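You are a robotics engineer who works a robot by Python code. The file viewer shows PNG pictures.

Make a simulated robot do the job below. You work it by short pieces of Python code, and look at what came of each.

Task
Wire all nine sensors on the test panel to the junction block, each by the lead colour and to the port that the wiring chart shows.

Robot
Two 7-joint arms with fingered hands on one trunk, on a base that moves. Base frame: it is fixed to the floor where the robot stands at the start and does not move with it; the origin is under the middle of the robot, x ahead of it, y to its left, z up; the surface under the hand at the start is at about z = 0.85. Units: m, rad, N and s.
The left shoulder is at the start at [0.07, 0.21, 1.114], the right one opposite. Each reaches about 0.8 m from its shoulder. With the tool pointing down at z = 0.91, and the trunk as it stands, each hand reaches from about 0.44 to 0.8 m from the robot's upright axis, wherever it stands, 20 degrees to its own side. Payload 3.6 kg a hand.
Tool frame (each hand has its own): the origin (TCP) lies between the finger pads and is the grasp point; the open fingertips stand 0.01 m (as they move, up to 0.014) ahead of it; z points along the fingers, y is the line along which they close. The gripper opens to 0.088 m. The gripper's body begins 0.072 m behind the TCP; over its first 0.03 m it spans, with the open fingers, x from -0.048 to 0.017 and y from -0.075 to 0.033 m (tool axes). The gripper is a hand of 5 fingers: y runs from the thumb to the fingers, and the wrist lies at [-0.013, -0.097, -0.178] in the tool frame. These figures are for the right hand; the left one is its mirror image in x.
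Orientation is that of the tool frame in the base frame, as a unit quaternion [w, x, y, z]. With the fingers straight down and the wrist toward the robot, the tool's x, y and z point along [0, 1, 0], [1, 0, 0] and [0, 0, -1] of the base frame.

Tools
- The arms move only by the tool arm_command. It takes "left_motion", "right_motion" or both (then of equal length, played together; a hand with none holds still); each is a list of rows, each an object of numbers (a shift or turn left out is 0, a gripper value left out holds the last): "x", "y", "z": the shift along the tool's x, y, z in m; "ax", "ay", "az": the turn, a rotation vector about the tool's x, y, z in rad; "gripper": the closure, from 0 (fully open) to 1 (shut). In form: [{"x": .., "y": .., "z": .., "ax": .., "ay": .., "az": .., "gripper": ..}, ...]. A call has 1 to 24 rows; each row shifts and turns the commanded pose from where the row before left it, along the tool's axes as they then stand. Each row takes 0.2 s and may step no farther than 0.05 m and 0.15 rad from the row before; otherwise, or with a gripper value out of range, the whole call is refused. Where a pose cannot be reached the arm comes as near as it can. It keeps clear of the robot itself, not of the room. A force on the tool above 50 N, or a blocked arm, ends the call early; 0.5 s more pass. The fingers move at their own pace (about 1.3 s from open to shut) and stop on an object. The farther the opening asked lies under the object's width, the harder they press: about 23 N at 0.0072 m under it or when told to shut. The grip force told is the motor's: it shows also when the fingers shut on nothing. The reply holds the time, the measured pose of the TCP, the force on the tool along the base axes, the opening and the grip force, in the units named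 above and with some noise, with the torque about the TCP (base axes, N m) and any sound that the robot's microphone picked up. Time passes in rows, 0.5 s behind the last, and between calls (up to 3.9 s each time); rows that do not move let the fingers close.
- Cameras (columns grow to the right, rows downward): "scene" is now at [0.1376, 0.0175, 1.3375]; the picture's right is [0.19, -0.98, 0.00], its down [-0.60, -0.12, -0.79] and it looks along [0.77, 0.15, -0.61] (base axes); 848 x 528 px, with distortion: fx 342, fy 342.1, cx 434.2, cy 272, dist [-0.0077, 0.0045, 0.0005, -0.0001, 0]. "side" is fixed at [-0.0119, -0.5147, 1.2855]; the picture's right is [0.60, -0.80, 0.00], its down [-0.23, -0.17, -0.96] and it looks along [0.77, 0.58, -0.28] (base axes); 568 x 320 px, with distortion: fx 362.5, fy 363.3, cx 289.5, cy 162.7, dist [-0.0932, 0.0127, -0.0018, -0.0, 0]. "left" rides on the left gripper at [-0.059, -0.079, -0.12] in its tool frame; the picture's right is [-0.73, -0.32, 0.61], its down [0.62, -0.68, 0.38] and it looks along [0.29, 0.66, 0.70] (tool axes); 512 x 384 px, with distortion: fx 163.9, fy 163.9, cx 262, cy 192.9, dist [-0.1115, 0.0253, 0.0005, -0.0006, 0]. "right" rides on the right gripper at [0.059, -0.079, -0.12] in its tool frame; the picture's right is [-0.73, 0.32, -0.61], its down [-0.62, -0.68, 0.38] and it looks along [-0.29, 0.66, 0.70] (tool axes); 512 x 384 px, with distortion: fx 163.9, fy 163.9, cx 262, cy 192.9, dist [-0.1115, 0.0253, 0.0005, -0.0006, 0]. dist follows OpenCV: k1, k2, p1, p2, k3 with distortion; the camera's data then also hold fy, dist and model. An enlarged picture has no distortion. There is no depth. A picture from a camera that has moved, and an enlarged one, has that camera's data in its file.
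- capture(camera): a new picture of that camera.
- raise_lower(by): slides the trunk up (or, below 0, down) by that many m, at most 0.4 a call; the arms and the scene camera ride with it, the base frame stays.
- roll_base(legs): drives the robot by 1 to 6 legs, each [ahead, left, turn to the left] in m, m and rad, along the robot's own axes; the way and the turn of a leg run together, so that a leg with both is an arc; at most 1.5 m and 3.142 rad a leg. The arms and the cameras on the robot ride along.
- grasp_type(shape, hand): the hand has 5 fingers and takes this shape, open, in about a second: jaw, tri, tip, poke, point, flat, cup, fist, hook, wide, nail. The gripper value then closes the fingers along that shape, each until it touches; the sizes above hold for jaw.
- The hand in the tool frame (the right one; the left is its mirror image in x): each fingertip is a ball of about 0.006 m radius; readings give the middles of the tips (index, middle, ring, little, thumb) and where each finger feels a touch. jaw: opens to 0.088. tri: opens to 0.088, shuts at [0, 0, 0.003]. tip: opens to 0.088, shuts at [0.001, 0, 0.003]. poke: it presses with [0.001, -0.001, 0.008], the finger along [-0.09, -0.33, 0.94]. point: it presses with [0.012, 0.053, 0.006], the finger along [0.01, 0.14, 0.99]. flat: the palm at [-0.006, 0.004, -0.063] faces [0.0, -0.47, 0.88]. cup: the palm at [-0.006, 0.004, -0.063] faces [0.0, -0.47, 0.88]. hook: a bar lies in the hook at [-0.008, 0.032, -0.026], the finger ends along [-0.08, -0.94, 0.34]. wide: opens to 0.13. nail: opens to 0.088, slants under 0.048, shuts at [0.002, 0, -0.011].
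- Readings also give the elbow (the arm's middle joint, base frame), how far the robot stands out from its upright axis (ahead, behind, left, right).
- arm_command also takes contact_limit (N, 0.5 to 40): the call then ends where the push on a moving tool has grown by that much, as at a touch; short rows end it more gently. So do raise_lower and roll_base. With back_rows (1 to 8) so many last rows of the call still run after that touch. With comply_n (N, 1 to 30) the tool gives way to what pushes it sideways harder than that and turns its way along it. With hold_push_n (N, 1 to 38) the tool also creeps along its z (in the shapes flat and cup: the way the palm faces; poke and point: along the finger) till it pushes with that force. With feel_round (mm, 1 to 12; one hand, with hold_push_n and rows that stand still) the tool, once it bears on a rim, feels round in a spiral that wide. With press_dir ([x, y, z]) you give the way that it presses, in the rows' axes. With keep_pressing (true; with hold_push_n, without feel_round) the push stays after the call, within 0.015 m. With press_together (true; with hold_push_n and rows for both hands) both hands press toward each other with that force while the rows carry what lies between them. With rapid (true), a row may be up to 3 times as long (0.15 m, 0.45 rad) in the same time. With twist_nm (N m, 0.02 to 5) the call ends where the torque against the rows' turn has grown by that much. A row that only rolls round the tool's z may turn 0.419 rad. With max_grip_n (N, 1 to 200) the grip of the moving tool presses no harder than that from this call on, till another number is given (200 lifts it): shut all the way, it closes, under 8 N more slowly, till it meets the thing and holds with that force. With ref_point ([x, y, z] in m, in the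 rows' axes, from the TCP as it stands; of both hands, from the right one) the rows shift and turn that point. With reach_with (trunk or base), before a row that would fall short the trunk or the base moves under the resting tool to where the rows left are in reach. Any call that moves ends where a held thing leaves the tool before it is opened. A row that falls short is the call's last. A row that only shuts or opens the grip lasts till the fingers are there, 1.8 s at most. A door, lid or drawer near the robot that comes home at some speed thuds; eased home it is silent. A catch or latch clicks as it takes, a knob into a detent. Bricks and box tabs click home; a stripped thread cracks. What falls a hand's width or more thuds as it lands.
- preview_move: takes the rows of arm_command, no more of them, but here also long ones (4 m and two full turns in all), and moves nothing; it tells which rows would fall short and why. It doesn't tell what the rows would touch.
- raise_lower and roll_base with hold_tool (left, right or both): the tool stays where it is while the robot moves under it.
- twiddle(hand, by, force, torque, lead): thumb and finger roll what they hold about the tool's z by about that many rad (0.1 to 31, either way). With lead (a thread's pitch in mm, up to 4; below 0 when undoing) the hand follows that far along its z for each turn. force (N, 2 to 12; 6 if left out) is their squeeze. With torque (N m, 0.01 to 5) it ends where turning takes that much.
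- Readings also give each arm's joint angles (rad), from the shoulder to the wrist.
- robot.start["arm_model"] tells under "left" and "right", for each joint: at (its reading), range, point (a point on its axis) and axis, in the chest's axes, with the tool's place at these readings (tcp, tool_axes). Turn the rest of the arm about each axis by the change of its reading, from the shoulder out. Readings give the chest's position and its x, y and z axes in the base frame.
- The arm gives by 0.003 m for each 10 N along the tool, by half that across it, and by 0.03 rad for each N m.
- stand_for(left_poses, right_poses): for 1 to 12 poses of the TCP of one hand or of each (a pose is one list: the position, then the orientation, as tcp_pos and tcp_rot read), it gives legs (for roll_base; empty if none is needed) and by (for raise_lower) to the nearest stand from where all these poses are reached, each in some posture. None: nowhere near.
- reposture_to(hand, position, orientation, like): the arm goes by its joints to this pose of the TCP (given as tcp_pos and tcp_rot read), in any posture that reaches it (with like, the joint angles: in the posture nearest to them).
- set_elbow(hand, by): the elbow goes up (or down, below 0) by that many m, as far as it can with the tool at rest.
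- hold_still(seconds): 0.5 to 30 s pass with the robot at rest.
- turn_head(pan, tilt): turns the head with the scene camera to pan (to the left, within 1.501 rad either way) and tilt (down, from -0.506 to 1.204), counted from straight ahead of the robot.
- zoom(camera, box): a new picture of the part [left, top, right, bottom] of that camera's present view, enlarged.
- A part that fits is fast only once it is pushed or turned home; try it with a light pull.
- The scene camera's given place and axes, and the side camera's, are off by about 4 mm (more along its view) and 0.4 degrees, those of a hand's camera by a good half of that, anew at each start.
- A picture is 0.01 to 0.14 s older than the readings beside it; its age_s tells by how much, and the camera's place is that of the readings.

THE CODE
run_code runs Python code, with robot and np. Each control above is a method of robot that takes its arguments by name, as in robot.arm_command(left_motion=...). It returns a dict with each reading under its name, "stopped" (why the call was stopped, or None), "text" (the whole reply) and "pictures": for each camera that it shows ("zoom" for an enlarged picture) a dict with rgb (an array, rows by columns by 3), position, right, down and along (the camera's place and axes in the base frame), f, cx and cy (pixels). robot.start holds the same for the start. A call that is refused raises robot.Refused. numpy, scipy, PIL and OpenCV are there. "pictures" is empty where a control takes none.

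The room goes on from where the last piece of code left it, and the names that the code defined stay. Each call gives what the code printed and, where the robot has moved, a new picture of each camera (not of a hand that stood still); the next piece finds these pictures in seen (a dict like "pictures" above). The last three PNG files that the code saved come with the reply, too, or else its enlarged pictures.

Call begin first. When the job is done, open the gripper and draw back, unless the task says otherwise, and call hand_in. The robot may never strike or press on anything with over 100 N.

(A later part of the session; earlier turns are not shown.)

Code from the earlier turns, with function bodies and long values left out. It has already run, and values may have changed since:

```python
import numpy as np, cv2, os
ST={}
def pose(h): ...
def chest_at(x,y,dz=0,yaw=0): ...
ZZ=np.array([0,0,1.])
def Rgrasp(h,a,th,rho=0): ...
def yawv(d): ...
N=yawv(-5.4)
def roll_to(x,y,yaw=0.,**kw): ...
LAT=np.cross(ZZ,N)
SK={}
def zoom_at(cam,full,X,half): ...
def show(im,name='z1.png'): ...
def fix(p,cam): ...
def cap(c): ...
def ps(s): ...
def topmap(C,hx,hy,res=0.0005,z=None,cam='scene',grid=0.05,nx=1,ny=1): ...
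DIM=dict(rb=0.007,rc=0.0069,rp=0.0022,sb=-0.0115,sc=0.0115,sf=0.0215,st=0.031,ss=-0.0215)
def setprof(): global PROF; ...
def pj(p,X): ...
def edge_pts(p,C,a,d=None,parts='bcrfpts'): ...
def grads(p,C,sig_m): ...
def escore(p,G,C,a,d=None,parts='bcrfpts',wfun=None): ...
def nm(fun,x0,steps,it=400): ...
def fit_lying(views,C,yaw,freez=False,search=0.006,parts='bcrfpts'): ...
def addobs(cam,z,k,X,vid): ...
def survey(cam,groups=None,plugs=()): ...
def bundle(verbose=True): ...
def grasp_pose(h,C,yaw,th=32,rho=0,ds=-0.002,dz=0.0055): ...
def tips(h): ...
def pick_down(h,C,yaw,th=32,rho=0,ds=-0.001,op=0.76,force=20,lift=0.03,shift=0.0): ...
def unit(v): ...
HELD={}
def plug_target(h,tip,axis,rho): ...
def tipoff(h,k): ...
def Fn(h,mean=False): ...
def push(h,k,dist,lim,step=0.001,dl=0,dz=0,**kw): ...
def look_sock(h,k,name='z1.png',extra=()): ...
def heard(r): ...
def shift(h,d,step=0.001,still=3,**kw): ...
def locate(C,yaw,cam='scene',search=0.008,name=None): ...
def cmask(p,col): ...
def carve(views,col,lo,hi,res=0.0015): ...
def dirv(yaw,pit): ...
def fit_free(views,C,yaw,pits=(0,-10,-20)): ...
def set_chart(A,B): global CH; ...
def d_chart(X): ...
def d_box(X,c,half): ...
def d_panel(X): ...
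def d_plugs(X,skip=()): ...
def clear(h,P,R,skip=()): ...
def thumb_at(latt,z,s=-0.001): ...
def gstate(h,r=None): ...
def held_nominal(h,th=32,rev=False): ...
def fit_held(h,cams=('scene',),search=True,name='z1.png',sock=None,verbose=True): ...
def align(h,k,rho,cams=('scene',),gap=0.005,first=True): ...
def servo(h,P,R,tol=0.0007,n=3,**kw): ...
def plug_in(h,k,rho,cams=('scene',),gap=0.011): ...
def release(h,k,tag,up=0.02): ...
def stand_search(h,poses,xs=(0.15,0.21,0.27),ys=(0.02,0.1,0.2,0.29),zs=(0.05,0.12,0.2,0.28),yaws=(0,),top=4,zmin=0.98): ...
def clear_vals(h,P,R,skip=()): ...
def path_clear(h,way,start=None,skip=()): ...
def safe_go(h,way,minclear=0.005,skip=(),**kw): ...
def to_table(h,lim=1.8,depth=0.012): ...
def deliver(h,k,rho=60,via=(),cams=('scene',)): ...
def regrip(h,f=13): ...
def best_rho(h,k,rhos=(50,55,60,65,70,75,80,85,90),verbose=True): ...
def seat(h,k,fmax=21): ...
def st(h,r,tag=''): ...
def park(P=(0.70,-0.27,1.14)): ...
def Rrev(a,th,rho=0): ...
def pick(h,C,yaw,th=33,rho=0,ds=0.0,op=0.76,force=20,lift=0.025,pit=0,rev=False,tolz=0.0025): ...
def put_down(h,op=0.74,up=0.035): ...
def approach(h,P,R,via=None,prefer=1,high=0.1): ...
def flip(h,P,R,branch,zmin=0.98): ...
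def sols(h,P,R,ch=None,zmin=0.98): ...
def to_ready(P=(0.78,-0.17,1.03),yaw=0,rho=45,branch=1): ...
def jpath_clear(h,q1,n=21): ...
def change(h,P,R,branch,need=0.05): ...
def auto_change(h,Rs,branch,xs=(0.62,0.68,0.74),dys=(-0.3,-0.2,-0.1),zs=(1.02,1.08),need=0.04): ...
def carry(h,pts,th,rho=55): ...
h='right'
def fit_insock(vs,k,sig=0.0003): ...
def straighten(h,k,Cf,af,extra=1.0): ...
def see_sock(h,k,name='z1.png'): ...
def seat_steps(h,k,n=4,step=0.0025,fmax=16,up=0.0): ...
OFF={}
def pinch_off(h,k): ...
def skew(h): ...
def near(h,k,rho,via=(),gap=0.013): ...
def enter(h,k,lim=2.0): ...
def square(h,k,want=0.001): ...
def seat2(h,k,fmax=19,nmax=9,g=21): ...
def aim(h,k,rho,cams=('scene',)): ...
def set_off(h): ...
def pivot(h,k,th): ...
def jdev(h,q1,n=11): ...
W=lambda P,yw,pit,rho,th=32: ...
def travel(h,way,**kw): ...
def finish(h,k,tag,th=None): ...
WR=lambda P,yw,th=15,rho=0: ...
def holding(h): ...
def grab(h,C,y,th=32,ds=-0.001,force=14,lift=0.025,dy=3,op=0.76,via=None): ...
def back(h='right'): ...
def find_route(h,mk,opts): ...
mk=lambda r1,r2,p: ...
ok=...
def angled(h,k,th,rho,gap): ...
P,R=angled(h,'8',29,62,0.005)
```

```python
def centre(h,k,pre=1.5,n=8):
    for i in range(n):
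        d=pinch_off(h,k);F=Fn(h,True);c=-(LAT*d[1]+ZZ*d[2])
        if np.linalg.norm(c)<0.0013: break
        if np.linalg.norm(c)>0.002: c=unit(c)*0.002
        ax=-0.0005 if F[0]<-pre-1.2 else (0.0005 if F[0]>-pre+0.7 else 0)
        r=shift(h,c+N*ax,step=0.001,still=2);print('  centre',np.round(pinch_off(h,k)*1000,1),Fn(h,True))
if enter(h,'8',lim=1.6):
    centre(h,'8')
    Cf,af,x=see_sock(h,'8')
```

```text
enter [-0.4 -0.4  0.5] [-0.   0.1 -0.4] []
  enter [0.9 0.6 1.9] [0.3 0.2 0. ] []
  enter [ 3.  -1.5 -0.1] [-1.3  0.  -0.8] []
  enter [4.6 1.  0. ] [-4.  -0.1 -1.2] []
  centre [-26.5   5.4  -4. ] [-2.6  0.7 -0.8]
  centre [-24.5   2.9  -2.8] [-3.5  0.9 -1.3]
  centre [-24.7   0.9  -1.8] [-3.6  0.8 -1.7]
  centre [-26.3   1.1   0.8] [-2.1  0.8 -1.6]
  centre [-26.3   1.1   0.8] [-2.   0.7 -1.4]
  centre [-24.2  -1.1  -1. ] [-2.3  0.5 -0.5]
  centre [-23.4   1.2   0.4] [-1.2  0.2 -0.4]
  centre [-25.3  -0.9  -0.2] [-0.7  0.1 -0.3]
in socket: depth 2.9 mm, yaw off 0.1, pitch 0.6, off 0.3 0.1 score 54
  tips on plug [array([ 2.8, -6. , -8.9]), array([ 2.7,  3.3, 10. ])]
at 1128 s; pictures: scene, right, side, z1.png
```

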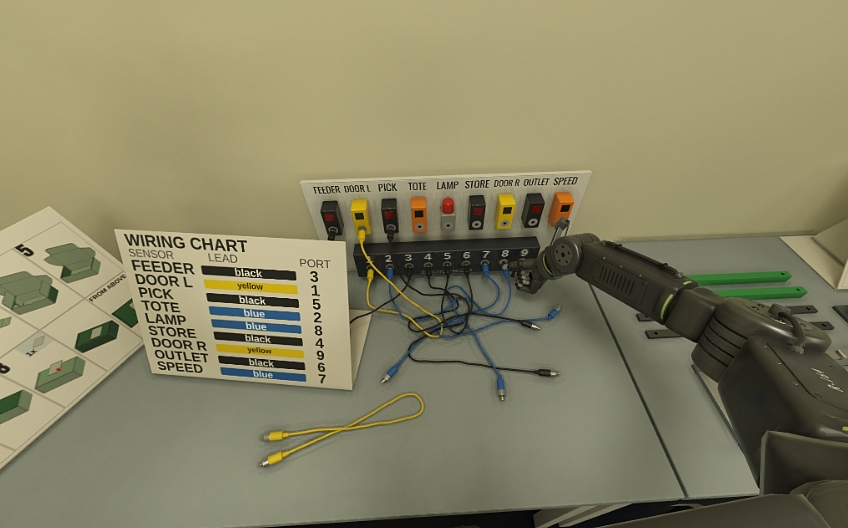

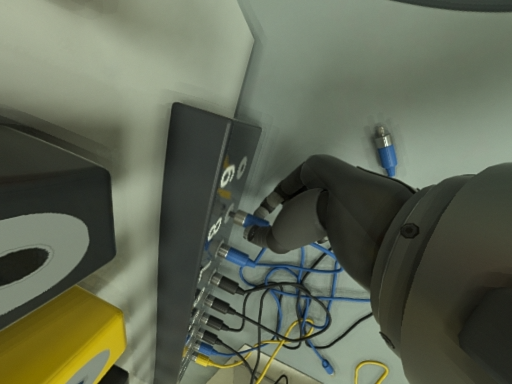

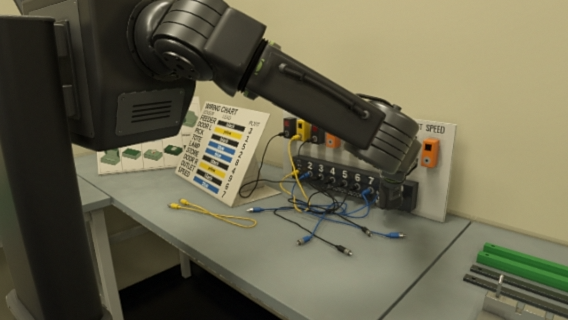

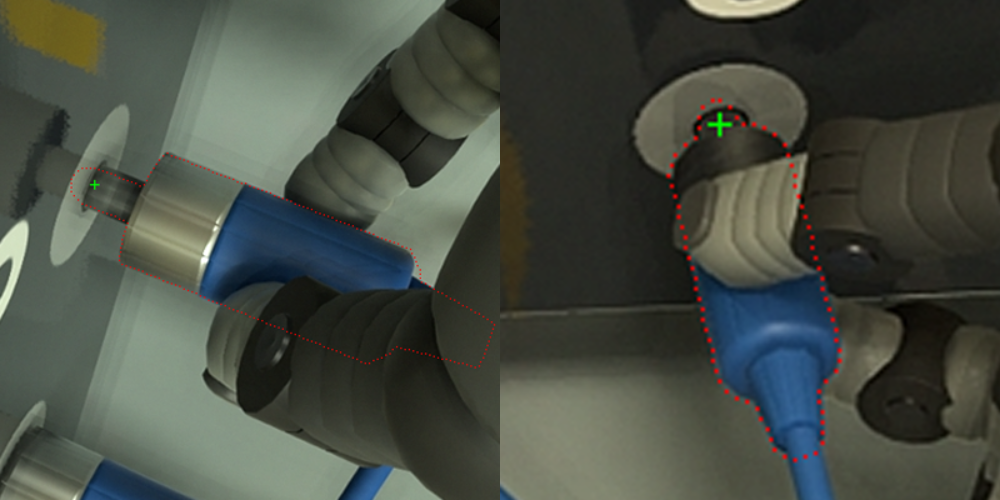

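```python
p,R=pose(h);print(clear(h,p+N*0.011,R));o0=OFF[h].copy();set_off(h);OFF[h]=(OFF[h]+o0)/2
ok=seat2(h,'8');print(ok)
if ok:
    show(release(h,'8','B56'),'z2.png');back()
    im=topmap([0.72,0.08],0.20,0.38,res=0.0007,nx=2,ny=3);show(im,'z1.png')
else: see_sock(h,'8')
```

```text
chart 0.368(5) panel 0.008(0) plugs 0.054(10) table 0.024(9)
  grip [-25.2  -0.7  -0. ] [-1.9 -0.4 -1.1] skew 0.3 g 21.1
  seat [-24.1   0.9   0.2] [-4.5 -0.5 -1. ] skew 1.4 w 0.0068 g 21.5 []  
  seat [-22.7   1.6  -0.1] [-6.  -0.4 -1.2] skew 1.4 w 0.0067 g 21.3 []  
  seat [-22.2  -1.9  -0.8] [-7.9 -1.2 -1.9] skew 3.9 w 0.0067 g 21.8 []  
  seat [-22.6  -1.1   0.1] [-10.2  -1.5  -2.4] skew 2.3 w 0.0065 g 21.0 []  
  seat [-18.5  -0.6   0.3] [-9.3 -1.8 -1.4] skew 2.2 w 0.0065 g 21.0 ['heard: snap']  
True
pull test [(np.float64(10.0), -4.8, []), (np.float64(9.5), -2.8, []), (np.float64(10.1), 0.2, []), (np.float64(8.6), 3.2, [])]
at 1147 s; pictures: scene, right, side, z2.png, z1.png
```

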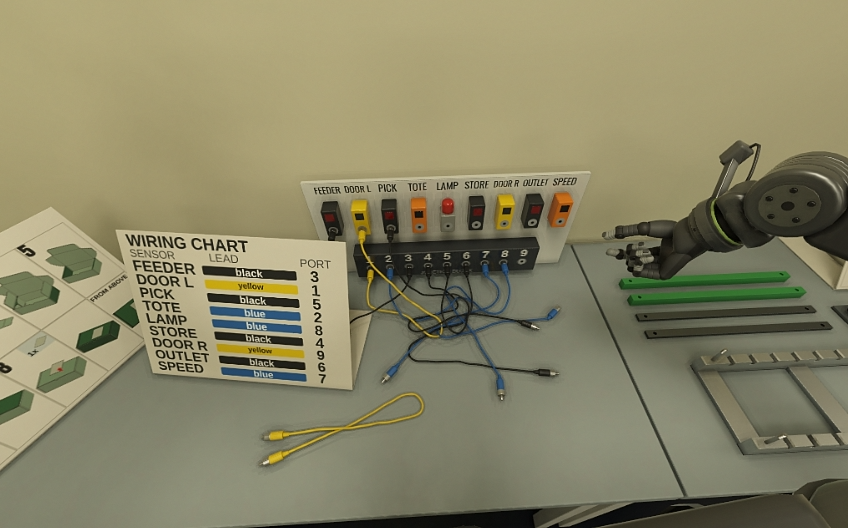

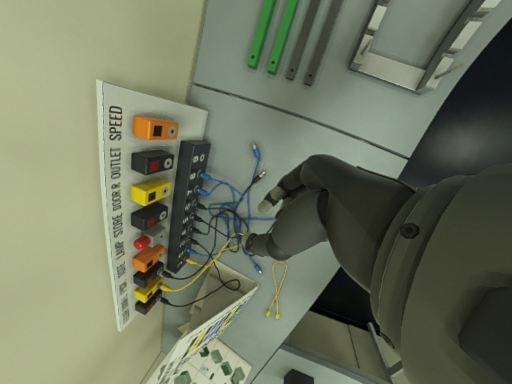

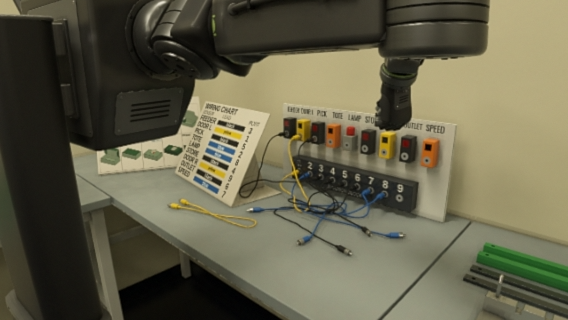

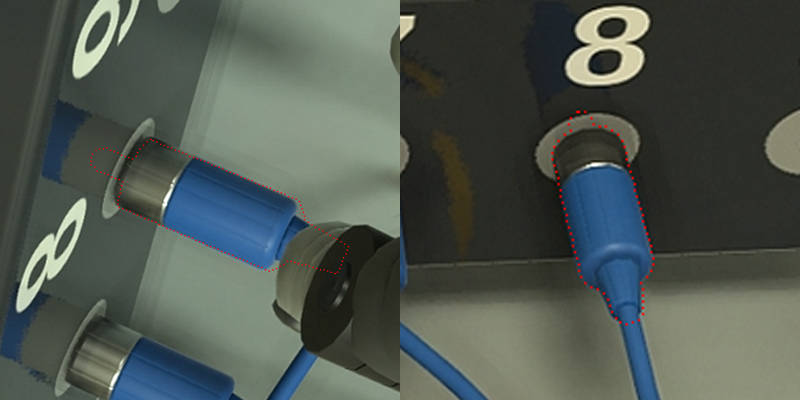

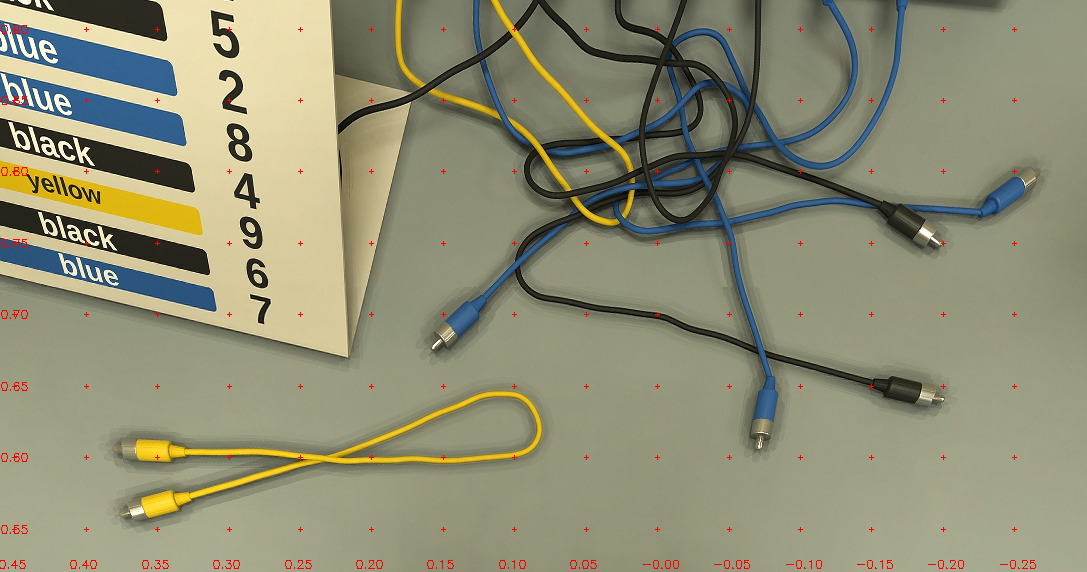

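```python
C8,y8,s,im=locate([0.697,0.138],137,search=0.012,name='z1.png')
Rg=Rgrasp('right',yawv(y8+3),29,0);Pg=C8-Rg@np.array([0,0,0.0026]);print(clear(h,Pg,Rg))
held_nominal(h,25);Ps,Rs=plug_target(h,SK['TOTE']+N*0.013,N,62);print(best_rho(h,'TOTE',rhos=(50,60,70,80)))
for bx,by,dz,yy in ((0.25,0.10,0.19,0),(0.25,0.2,0.19,0),(0.25,0.27,0.19,0),(0.2,0.2,0.19,0)):
    ch=chest_at(bx,by,dz,yy);print('    ',bx,by,dz,yy,ps(sols(h,Pg,Rg,ch)),'\n          ',ps(sols(h,Ps,Rs,ch)))
print(ST['right_joint angles'])
z=zoom_at('scene',cap('scene'),np.array([0.81,0.0,0.865]),0.085);show(np.clip(z['rgb']*1.5,0,255).astype(np.uint8),'z2.png')
```

```text
plug scene [0.696  0.1362] yaw 134.3 score 35
chart 0.052(8) panel 0.178(5) plugs 0.127(6) table 0.009(10)
[(50, [0.134, 0.015, 0.066]), (60, [0.147, 0.015, 0.07]), (70, [0.157, 0.016, 0.069]), (80, [0.159, 0.019, 0.067])]
(np.float64(0.018618459437269124), 80)
     0.25 0.1 0.19 0 [ 0.9  0.5 -1.6  1.4  1.6 -0.5 -0. ] m0.86 psi80 | [ 1.3  0.3 -2.2  1.4 -0.5  0.1  2.5] m0.37 psi115 
           [ 1.1  0.4 -1.1  1.2  1.1 -1.1  2.7] m0.30 psi65 | [ 1.5  0.4 -1.9  1.2 -1.5  0.7 -0.3] m0.68 psi105
     0.25 0.2 0.19 0 [ 0.9  0.7 -1.6  1.5  1.9 -0.5 -0.3] m0.90 psi90 | [ 1.2  0.6 -2.   1.5 -0.7  0.3  2.5] m0.53 psi110 
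           [ 1.6  0.6 -2.1  1.2  1.9 -0.6  2.5] m0.48 psi115 | [ 1.5  0.6 -1.9  1.2 -1.4  0.7 -0.6] m0.69 psi105
     0.25 0.27 0.19 0 [ 0.9  0.8 -1.6  1.4  2.1 -0.6 -0.6] m0.78 psi95 | [ 1.1  0.8 -1.9  1.4 -0.7  0.5  2.3] m0.63 psi110 
           [ 1.5  0.7 -1.9  1.2  1.9 -0.8  2.3] m0.66 psi105 | [ 1.5  0.7 -1.9  1.2 -1.3  0.8 -0.8] m0.66 psi105
     0.2 0.2 0.19 0 [ 1.   0.6 -1.6  1.2  2.1 -0.6 -0.5] m0.79 psi90 | [ 1.2  0.5 -1.9  1.2 -0.7  0.5  2.4] m0.58 psi105 
           [ 1.4  0.5 -1.8  0.8  1.9 -0.8  2.3] m0.58 psi100 | [ 1.4  0.5 -1.8  0.8 -1.3  0.8 -0.9] m0.58 psi100
[0.922, 1.662, -0.937, 2.155, 1.674, -0.993, 2.555]
at 1147 s; pictures: z1.png, z2.png
```

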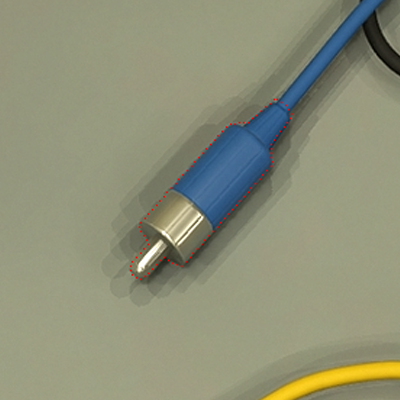

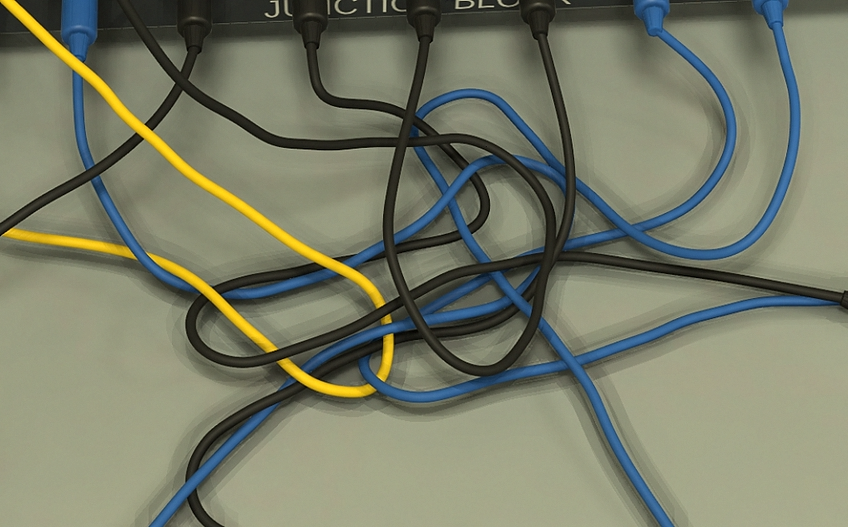

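```python
roll_to(0.25,0.24,0.0)
Rg=Rgrasp('right',yawv(y8+3),31,0);Pg=C8-Rg@np.array([0,0,0.0026])
ok=grab(h,C8,y8,th=31,via=[W((0.70,-0.03,1.08),45,0,10),W((0.69,0.08,1.02),100,0,0),(Pg+ZZ*0.08,Rg)]);print(ok,ST['right_joint angles'])
if ok:
    mk=lambda r1,r2,p:[W((0.71,0.12,0.93),115,p,r1),W((0.73,0.085,0.975),80,p+10,r2),W((0.77,0.055,1.01),35,25,20),W((0.82,0.04,1.035),0,30,55),W((0.872,0.047,1.035),-5,15,62)]
    route=find_route(h,mk,[(0,0,10),(-10,-10,10),(10,10,10),(0,0,0),(0,-20,10),(15,20,15)])
```

```text
base [ 0.2466  0.246  -0.007 ] chest [0.2479, 0.2451, 1.3105] None
down: tips z [0.8569 0.8591] mid-plug mm (along,lat,z) [ 0.6 -1.2  1. ] F [-0.3, 0.8, 0.1] touch None
w 0.0107 g 6.0 F [0.3, -0.5, 1.0] tips [[0.0011, 0.0094, 0.0027], [-0.0079, -0.0023, -0.0441], [0.0004, -0.0119, 0.0018]] touch [[0.001, 0.0058, 0.0025], None, [-0.0005, -0.0079, 0.0023]]
True [0.791, 0.796, -1.328, 1.487, 1.869, -0.7, -0.424]
(0, 0, 10) OK [0.05  0.058 0.053 0.031]
at 1163 s; pictures: scene, right, left, side
```

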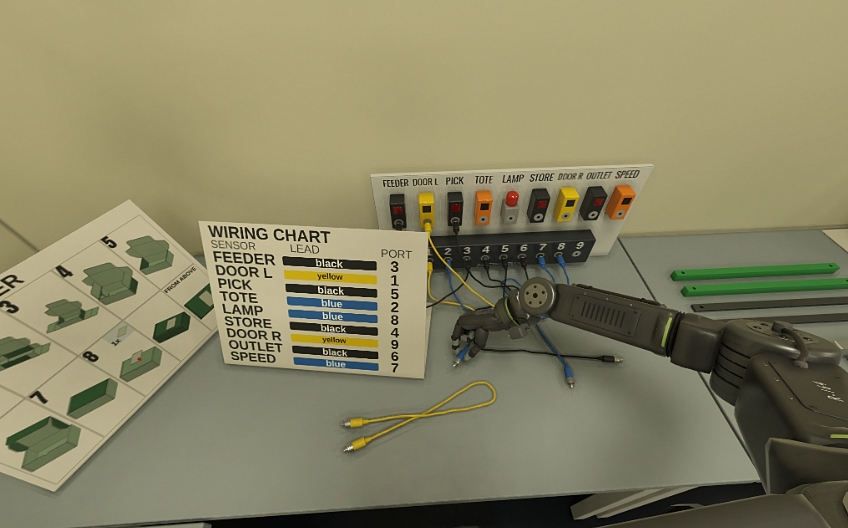

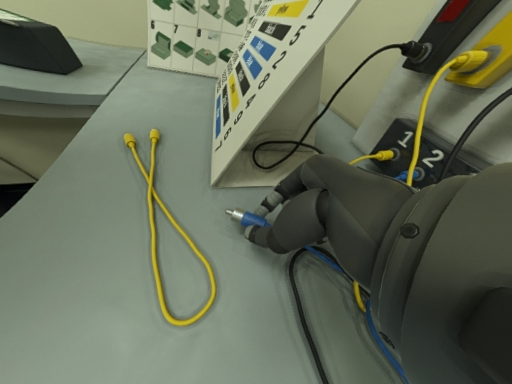

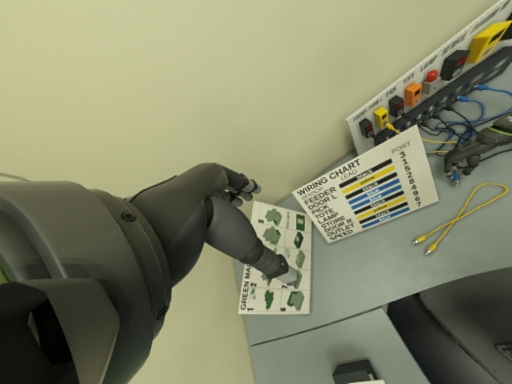

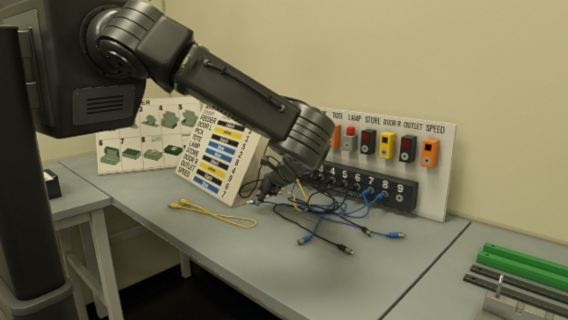

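```python
ok=travel(h,[W((0.71,0.12,0.93),115,10,0),W((0.73,0.085,0.975),80,20,10),W((0.77,0.055,1.01),35,30,35),W((0.81,0.04,1.05),0,35,65),W((0.85,0.04,1.07),-5,35,65),W((0.872,0.047,1.035),-5,12,62)])
print(ok,ST['right_joint angles'])
if ok: o=fit_held(h,('scene',),sock='TOTE')
```

```text
[0.71  0.122 0.93 ] F [0.4, 0.2, -0.8] w 0.0141 g 6.2  []
 [0.729 0.084 0.977] F [-0.1, -0.7, 0.4] w 0.0114 g 6.3  []
 [0.77  0.054 1.008] F [-0.4, -0.1, -1.1] w 0.0112 g 6.0  []
 [0.81  0.04  1.051] F [0.0, 0.3, -1.0] w 0.0121 g 6.5  []
 [0.849 0.042 1.07 ] F [-0.3, 0.1, 0.4] w 0.0121 g 6.8  []
 [0.873 0.045 1.036] F [-0.1, -0.5, 0.8] w 0.0089 g 6.2  []
True [0.548, 0.668, -0.536, 1.686, 0.763, -1.094, 2.578]
held c [0.0018 0.0005 0.0036] tilt 17.3 side 4.9 scores [35.6, 25.1] w 0.0129 g 6.5 F [-0.3  0.6 -0.5]
   tip-socket mm: along -32.3 lat -10.8 z 17.7; axis lat -15.0 up 13.9 deg; socket seen right(-1.2,1.8) scene(-0.2,-0.2)
at 1176 s; pictures: scene, right, side, z1.png
```

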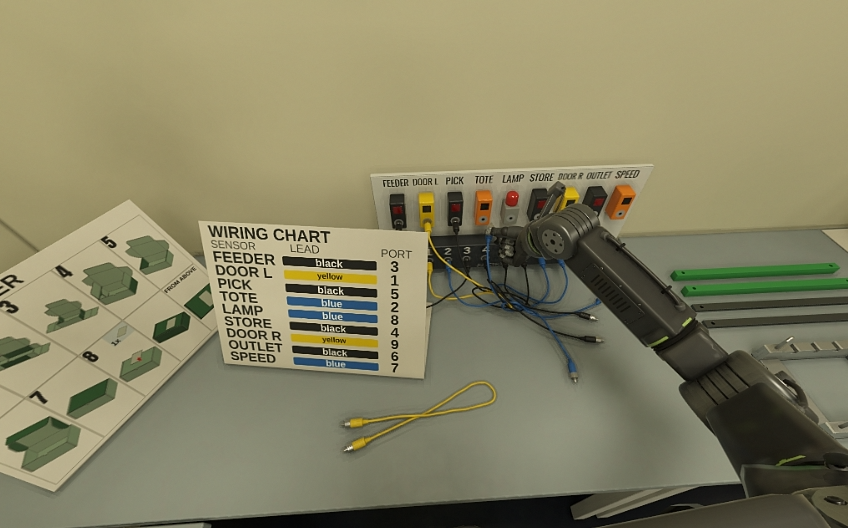

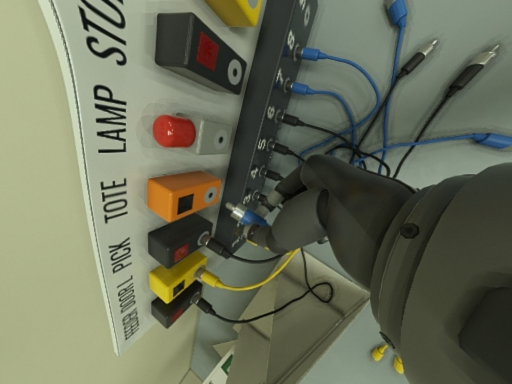

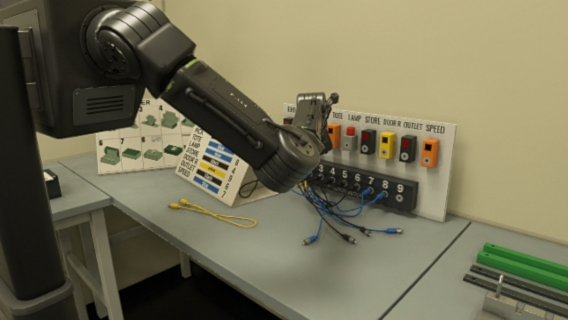

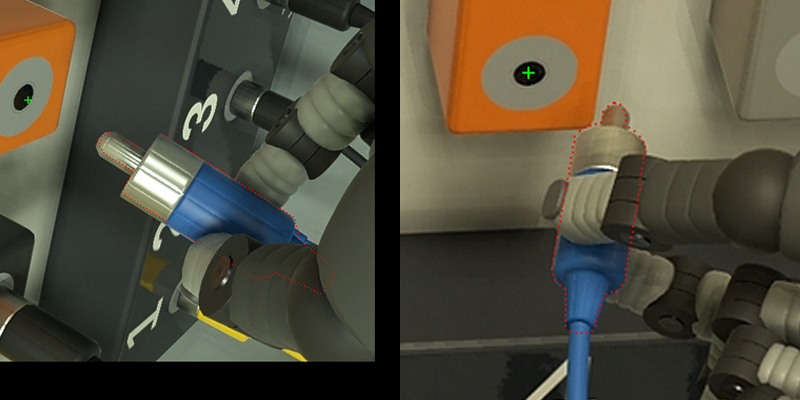

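```python
ok=near(h,'TOTE',62) and aim(h,'TOTE',62) and finish(h,'TOTE','B12');print(ok)
```

```text
held c [0.0019 0.0019 0.0038] tilt 15.2 side 0.8 scores [35.2, 19.7] w 0.0100 g 6.4 F [-0.2  0.  -0.3]
   tip-socket mm: along -14.0 lat 2.1 z 1.6; axis lat 0.3 up 4.8 deg; socket seen right(-1.1,1.1) scene(-0.0,-0.3)
   chart 0.166(5) panel 0.014(8) plugs 0.076(7) table 0.150(9)
held c [ 0.0015 -0.0009  0.0044] tilt 15.0 side -0.3 scores [36.8, 20.5] w 0.0100 g 6.1 F [-0.3 -0.2 -0.3]
   tip-socket mm: along -7.3 lat 0.4 z 2.2; axis lat 0.3 up 0.9 deg; socket seen right(2.7,-3.8) scene(-0.1,-0.1)
  pinch at s=-0.7 off [ 0.5  0.4 -1.8] skew 1.1
  enter [0.6 0.2 1. ] [-0.3 -0.2 -0.4] []
  enter [1.6 0.4 0.2] [-0.   0.2 -0.5] []
  enter [ 3.3  0.1 -0.1] [-2.7 -0.6 -0.9] []
in socket: depth 2.2 mm, yaw off 2.6, pitch 3.8, off -0.3 0.2 score 58
  tips on plug [array([ 1.4, -5.1, -7.8]), array([ 1.7,  4.7, 10. ])]
  grip [-28.8  -0.1   0.9] [-3.3 -0.1 -1. ] skew 1.3 g 21.1
  seat [-27.7   0.9   0.6] [-4.8 -0.2 -0.6] skew 1.2 w 0.0089 g 21.4 []  
  seat [-25.6  -0.2   0.4] [-6.1 -1.1 -0.2] skew 3.3 w 0.0090 g 21.0 []  
  seat [-24.3  -2.    0.2] [-9.6 -1.5 -0.8] skew 3.3 w 0.0089 g 21.2 []  
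  seat [-23.9   0.6  -1.6] [-11.4  -1.7  -1.1] skew 3.0 w 0.0089 g 21.2 []  
  seat [-21.2   0.    0.7] [-9.2 -0.8 -1.2] skew -0.3 w 0.0090 g 21.2 ['heard: snap']  
snap True
pull test [(np.float64(10.0), -4.9, []), (np.float64(9.3), 0.0, []), (np.float64(7.1), 2.8, [])]
True
at 1203 s; pictures: scene, right, side, z1.png, z2.png
```

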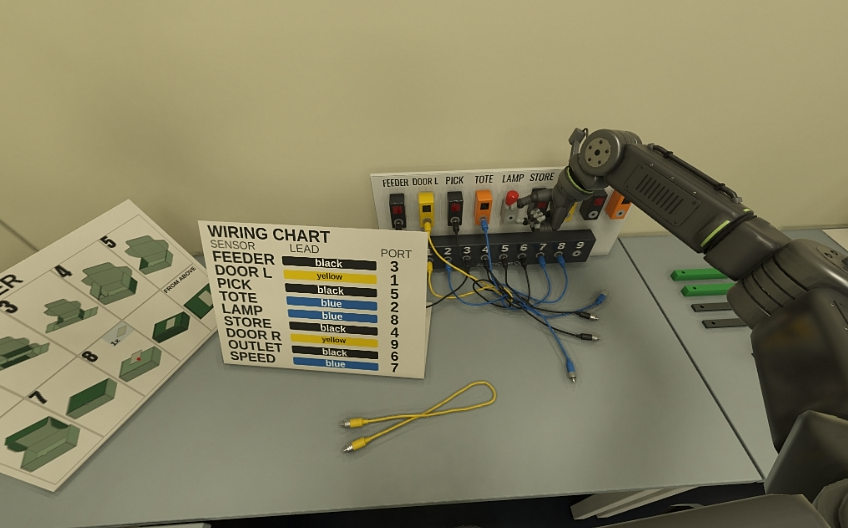

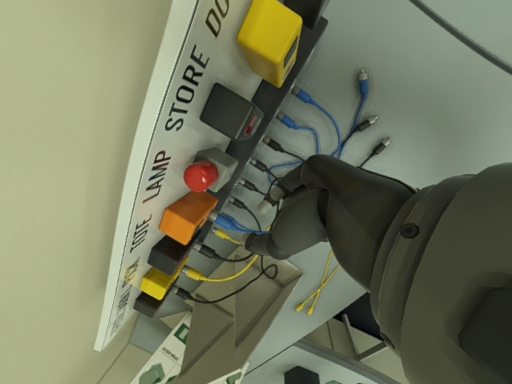

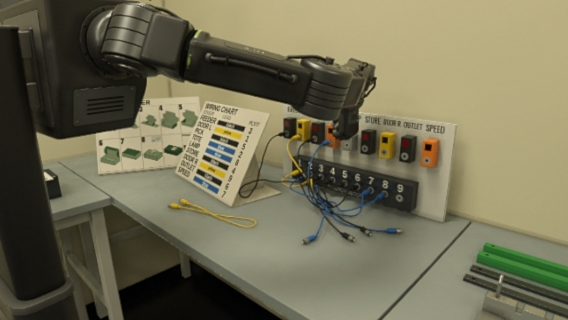

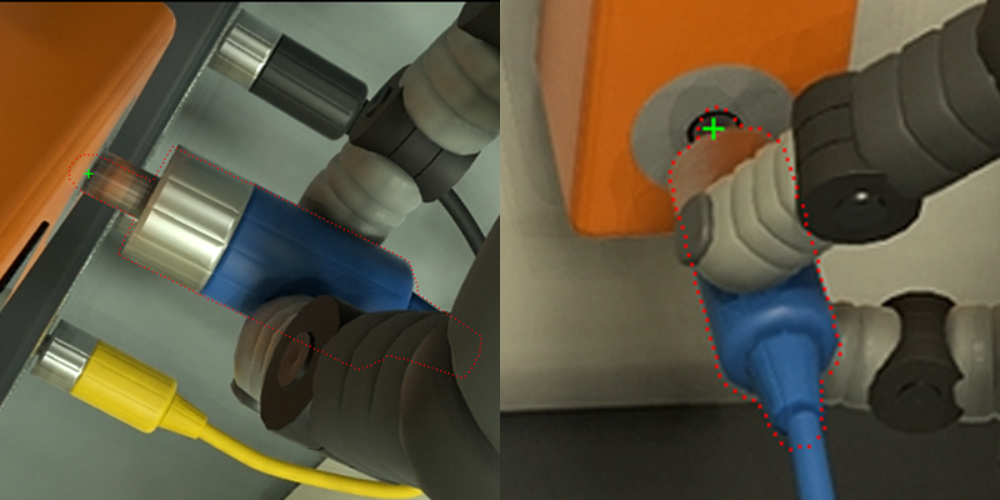

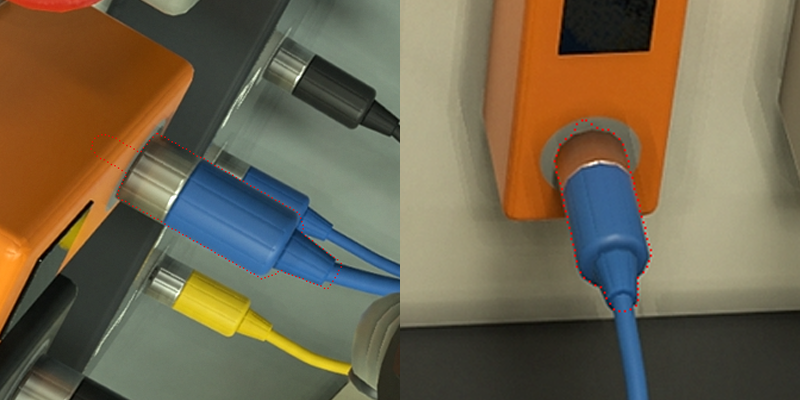

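```python
back()
im=topmap([0.76,-0.06],0.17,0.22,res=0.0005,nx=2,ny=2);show(im,'z1.png')
z=zoom_at('scene',cap('scene'),np.array([0.84,0.0,0.90]),0.10);show(np.clip(z['rgb']*1.5,0,255).astype(np.uint8),'z2.png')
z=zoom_at('side',cap('side'),np.array([0.82,-0.02,0.91]),0.12);show(np.clip(z['rgb']*1.5,0,255).astype(np.uint8),'z3.png')
```

```text
at 1205 s; pictures: scene, right, side, z1.png, z2.png, z3.png
```

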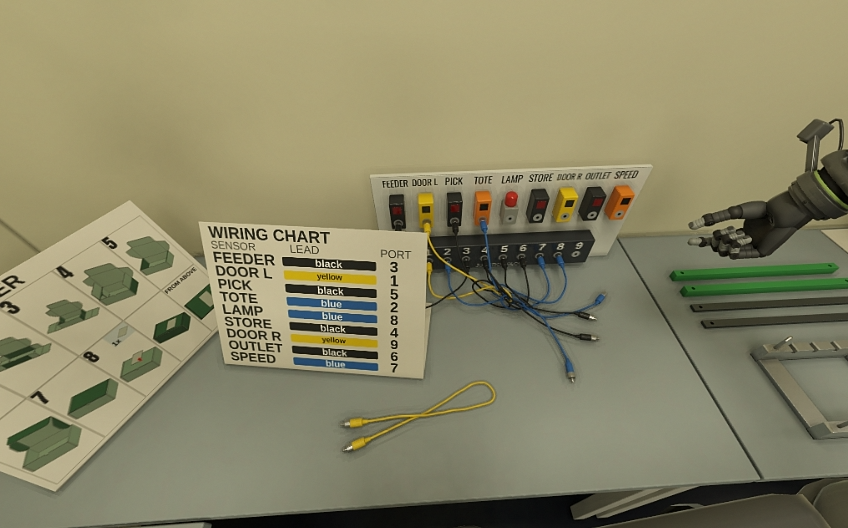

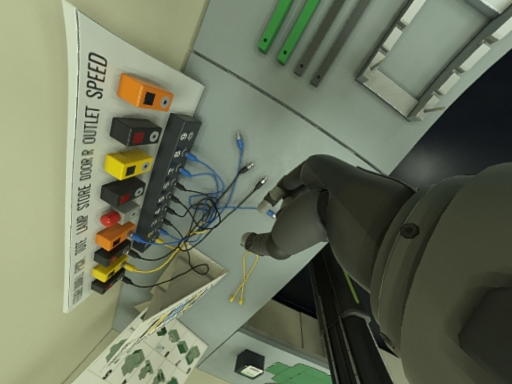

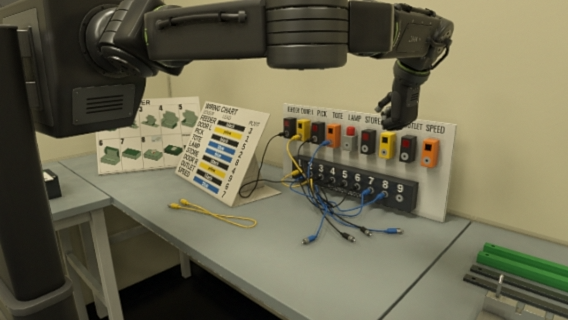

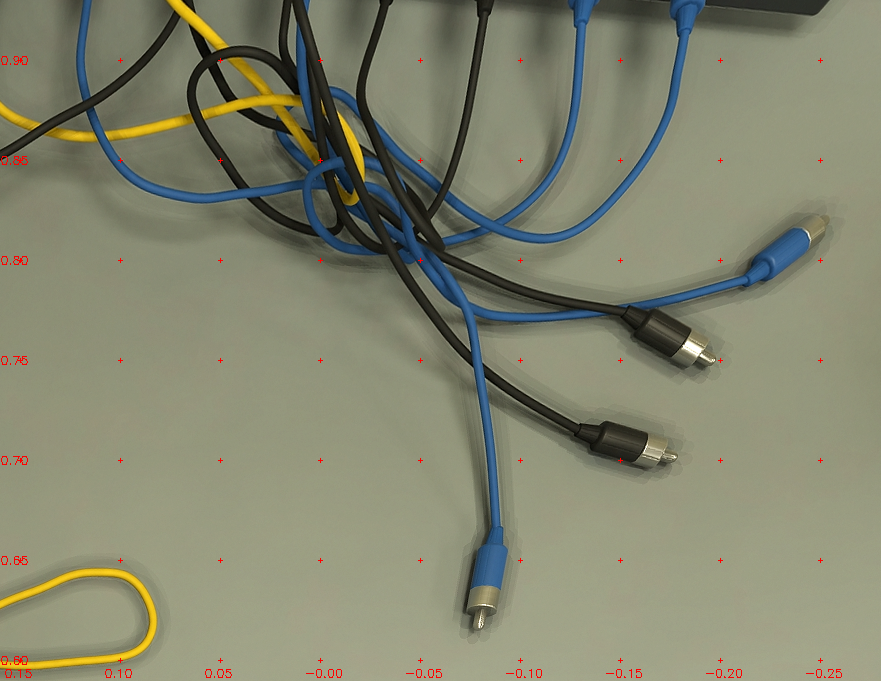

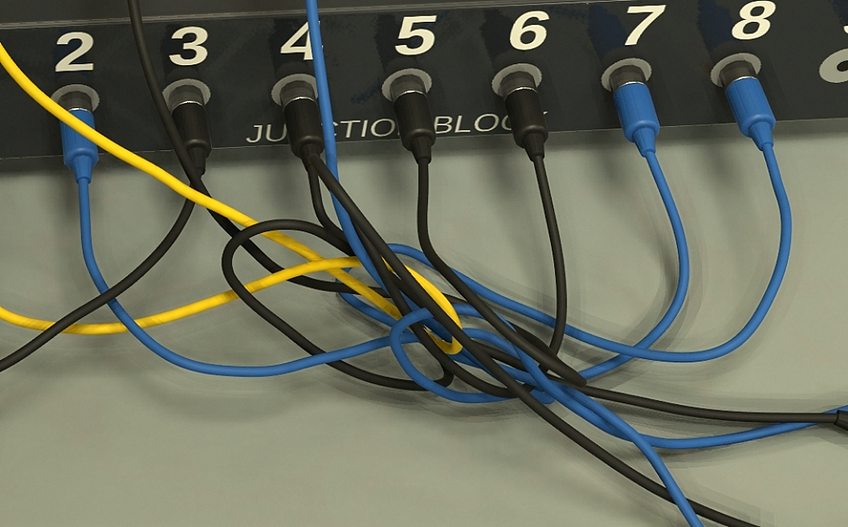

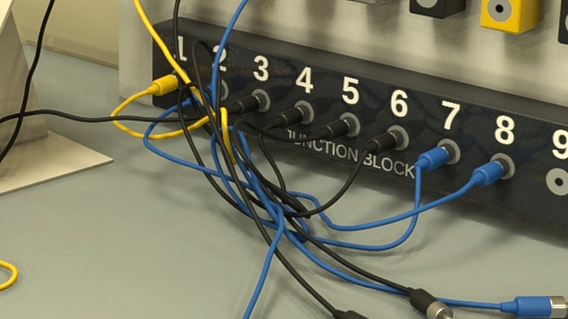

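```python
C9,y9,s,im=locate([0.647,-0.085],170,search=0.012,name='z1.png')
roll_to(0.25,0.13,0.0)
Rg=Rgrasp('right',yawv(y9+3),32,0);Pg=C9-Rg@np.array([0,0,0.0026])
ok=grab(h,C9,y9,th=32,via=[W((0.70,-0.24,1.08),45,0,10),W((0.66,-0.17,1.02),100,0,0),W((0.645,-0.11,0.98),140,0,0),(Pg+ZZ*0.08,Rg)]);print(ok,ST['right_joint angles'])
if ok:
    mk=lambda r1,r2,p:[W((0.665,-0.09,0.95),150,p,r1),W((0.70,-0.10,1.0),100,p+10,r2),W((0.745,-0.09,1.04),50,25,25),W((0.80,-0.05,1.06),10,30,55),W((0.865,-0.015,1.04),-5,10,62)]
    route=find_route(h,mk,[(0,0,10),(-10,-10,10),(10,10,10),(0,0,0),(0,-20,10),(15,20,15)])
```

```text
plug scene [ 0.6447 -0.0834] yaw 168.9 score 43
base [0.2539 0.1309 0.002 ] chest [0.2543, 0.1269, 1.312] None
down: tips z [0.8585 0.8585] mid-plug mm (along,lat,z) [0.4 0.7 1.5] F [0.3, -0.5, 1.1] touch [None, None, None, None, [-0.0049, -0.0193, 0.0106]]
w 0.0080 g 13.8 F [0.5, 0.1, 0.2] tips [[-0.0003, 0.0108, 0.0026], [-0.0071, -0.0029, -0.0475], [0.0003, -0.0094, 0.0013]] touch [[0.0018, 0.0082, 0.0033], None, [-0.0001, -0.0065, 0.0019]]
True [0.843, 0.853, -1.347, 1.306, 2.061, -1.264, -1.094]
(0, 0, 10) OK [0.2   0.059 0.055 0.033]
at 1223 s; pictures: scene, right, left, side, z1.png
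```

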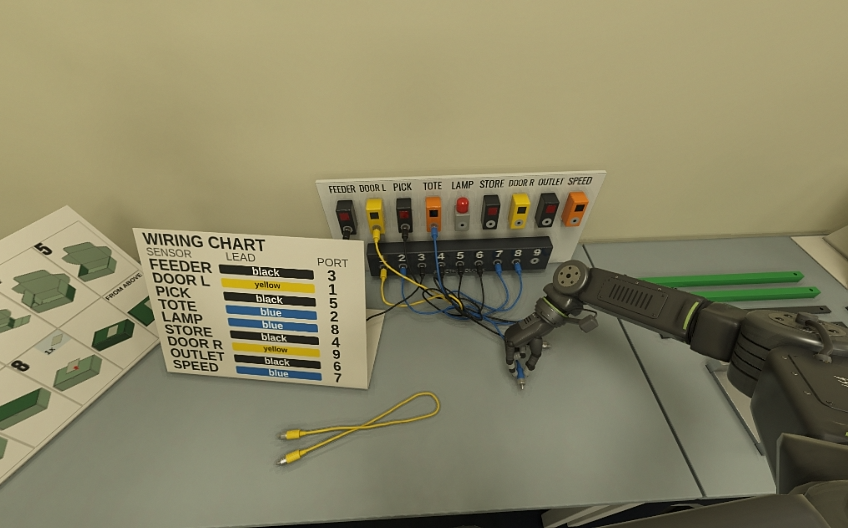

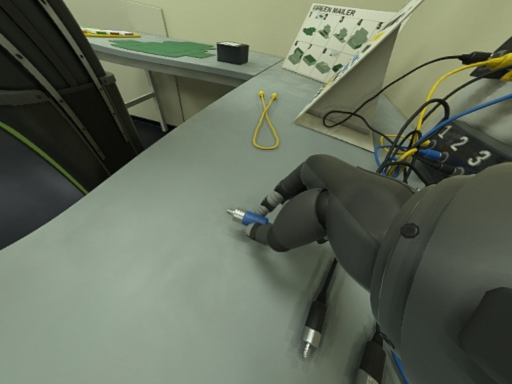

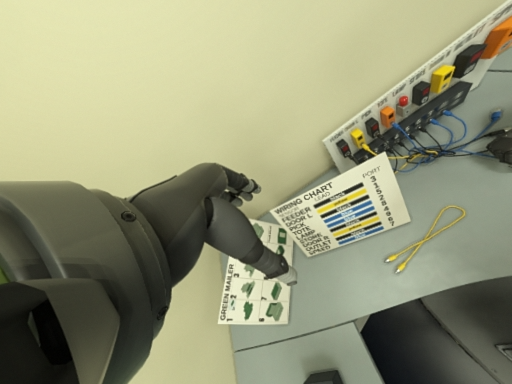

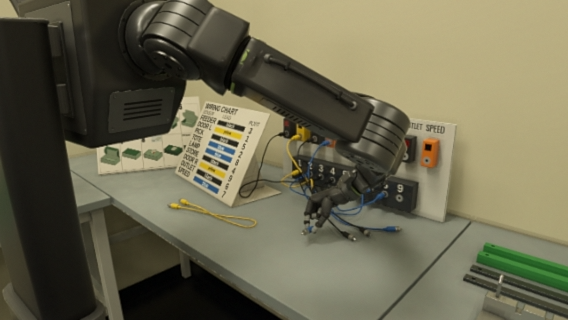

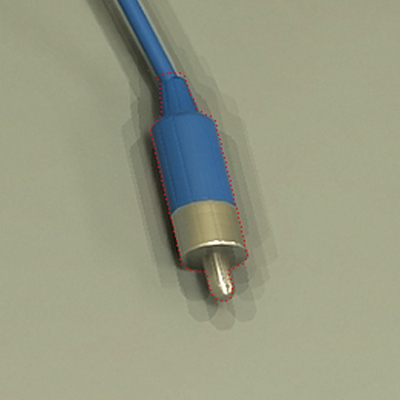

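```python
ok=travel(h,route[:4])
if ok:
    r=roll_to(0.25,0.22,0.0,hold_tool='right')
    ok=travel(h,route[4:])
print(ok,ST['right_joint angles'])
if ok:
    o=fit_held(h,('scene',),sock='LAMP');print(best_rho(h,'LAMP',rhos=(50,56,62,68)))
```

```text
[ 0.664 -0.092  0.95 ] F [0.2, 0.3, -0.8] w 0.0079 g 13.9  []
 [ 0.701 -0.1    0.999] F [-0.8, 0.3, 0.5] w 0.0079 g 13.4  []
 [ 0.744 -0.088  1.041] F [-0.1, -0.7, -0.6] w 0.0081 g 13.9  []
 [ 0.801 -0.051  1.058] F [0.5, 0.6, -0.5] w 0.008 g 13.5  []
base [0.2488 0.2168 0.006 ] chest [0.2504, 0.2197, 1.3098] None
 [ 0.864 -0.014  1.04 ] F [0.2, 0.1, -0.4] w 0.0077 g 13.7  []
True [0.531, 0.754, -0.497, 1.693, 0.871, -1.11, 2.529]
held c [0.0027 0.001  0.005 ] tilt 32.4 side -1.9 scores [36.1, 15.4] w 0.0077 g 13.7 F [ 0.2 -0.1 -0.6]
   tip-socket mm: along -33.2 lat 1.1 z 19.6; axis lat 1.7 up 11.4 deg; socket seen right(-1.2,2.9) scene(-0.1,-0.2)
[(50, [0.187, 0.025, 0.063]), (56, [0.194, 0.025, 0.066]), (62, [0.202, 0.025, 0.066]), (68, [0.208, 0.025, 0.065])]
(np.float64(0.0252688249345718), 68)
at 1236 s; pictures: scene, right, left, side, z1.png
```

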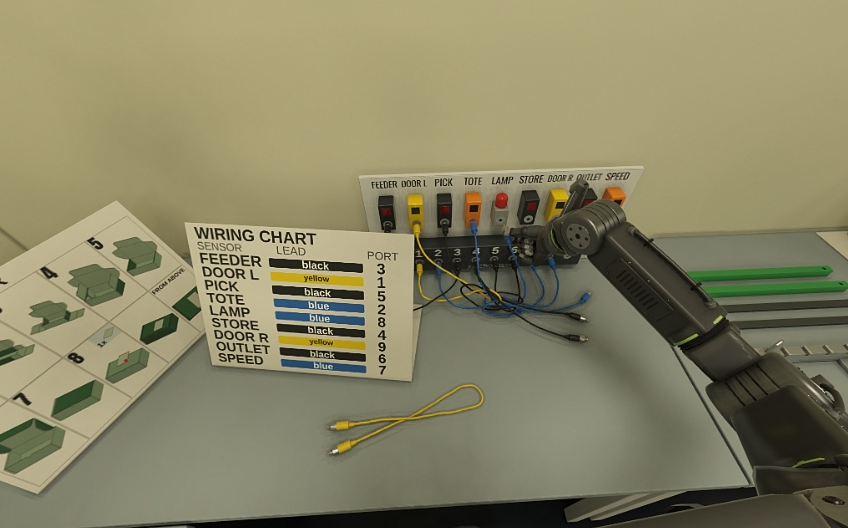

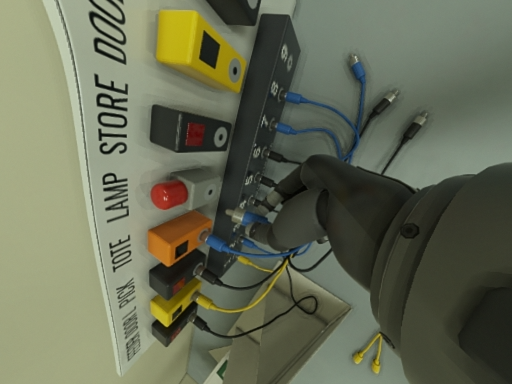

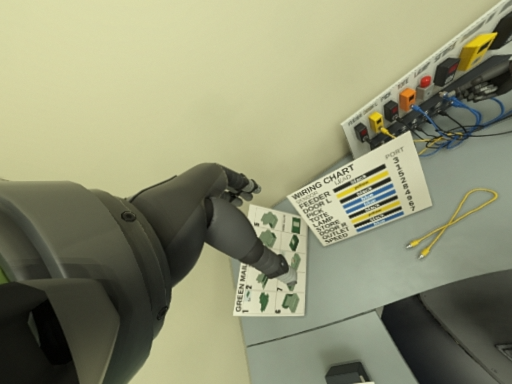

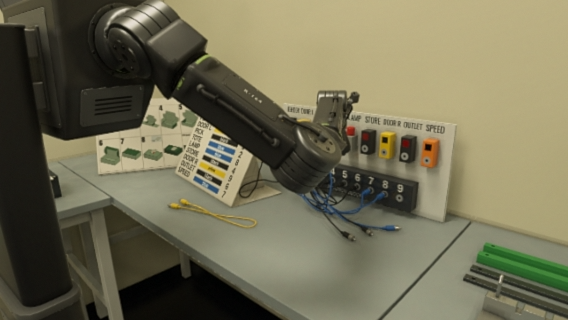

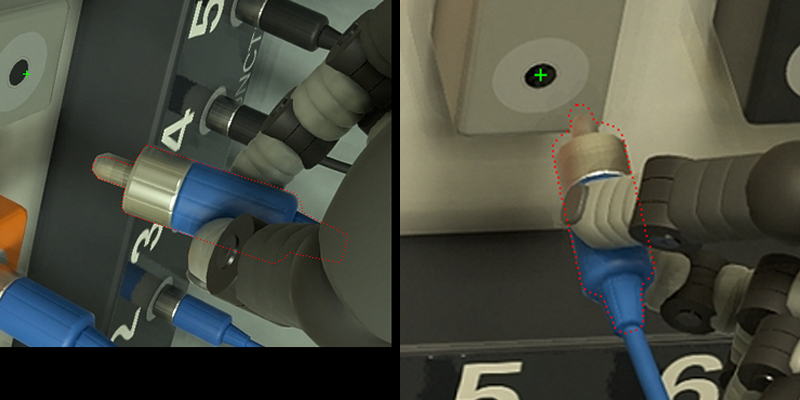

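```python
ok=near(h,'LAMP',64) and aim(h,'LAMP',64) and finish(h,'LAMP','B56');print(ok)
```

```text
held c [0.0016 0.001  0.0036] tilt 32.4 side -2.0 scores [31.3, 16.1] w 0.0076 g 13.8 F [-0.3 -0.2 -0. ]
   tip-socket mm: along -15.0 lat 0.5 z 0.9; axis lat 0.3 up 0.2 deg; socket seen right(0.4,1.0) scene(-0.1,-0.3)
   chart 0.208(5) panel 0.026(8) plugs 0.065(10) table 0.146(9)
held c [0.0011 0.0022 0.0034] tilt 31.4 side -2.6 scores [33.5, 15.2] w 0.0075 g 13.8 F [ 0.2  0.1 -0.1]
   tip-socket mm: along -7.9 lat 1.8 z -1.3; axis lat -0.3 up 0.9 deg; socket seen right(0.5,-2.7) scene(-0.1,-0.2)
  pinch at s=-1.0 off [ 0.5 -0.8 -0.9] skew 0.9
  enter [-0.3 -0.6 -0.1] [-0.5 -0.5  0. ] []
  enter [2.1 1.  0.5] [-0.6 -0.5 -0.6] []
  enter [ 2.6  0.  -0.1] [-1.9 -0.3 -0.2] []
  enter [ 4.9 -0.6  0.1] [-4.1 -0.7 -1.1] []
in socket: depth 2.9 mm, yaw off -0.2, pitch 1.5, off 0.3 0.1 score 53
  tips on plug [array([ 1.2, -5.4, -7.4]), array([-0. ,  3.5,  9.9])]
  grip [-26.8  -0.1  -0.7] [-5.9 -0.8 -1.2] skew 1.9 g 21.2
  seat [-26.    0.1  -0.9] [-6.4 -0.9 -1.3] skew 1.9 w 0.0074 g 21.5 []  
  seat [-26.8   0.2   0.4] [-8.1 -1.3 -1.2] skew 1.8 w 0.0074 g 21.4 []  
  seat [-24.   -0.9  -0.6] [-10.7  -1.2  -1.5] skew 1.8 w 0.0070 g 21.4 []  
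  seat [-19.9   1.3  -0.7] [-9.6 -0.8 -0.5] skew 0.2 w 0.0073 g 21.6 ['heard: snap']  
snap True
pull test [(np.float64(8.4), -6.0, []), (np.float64(8.2), -2.7, []), (np.float64(7.8), -0.0, []), (np.float64(7.5), 2.6, [])]
True
at 1262 s; pictures: scene, right, side, z1.png, z2.png
```

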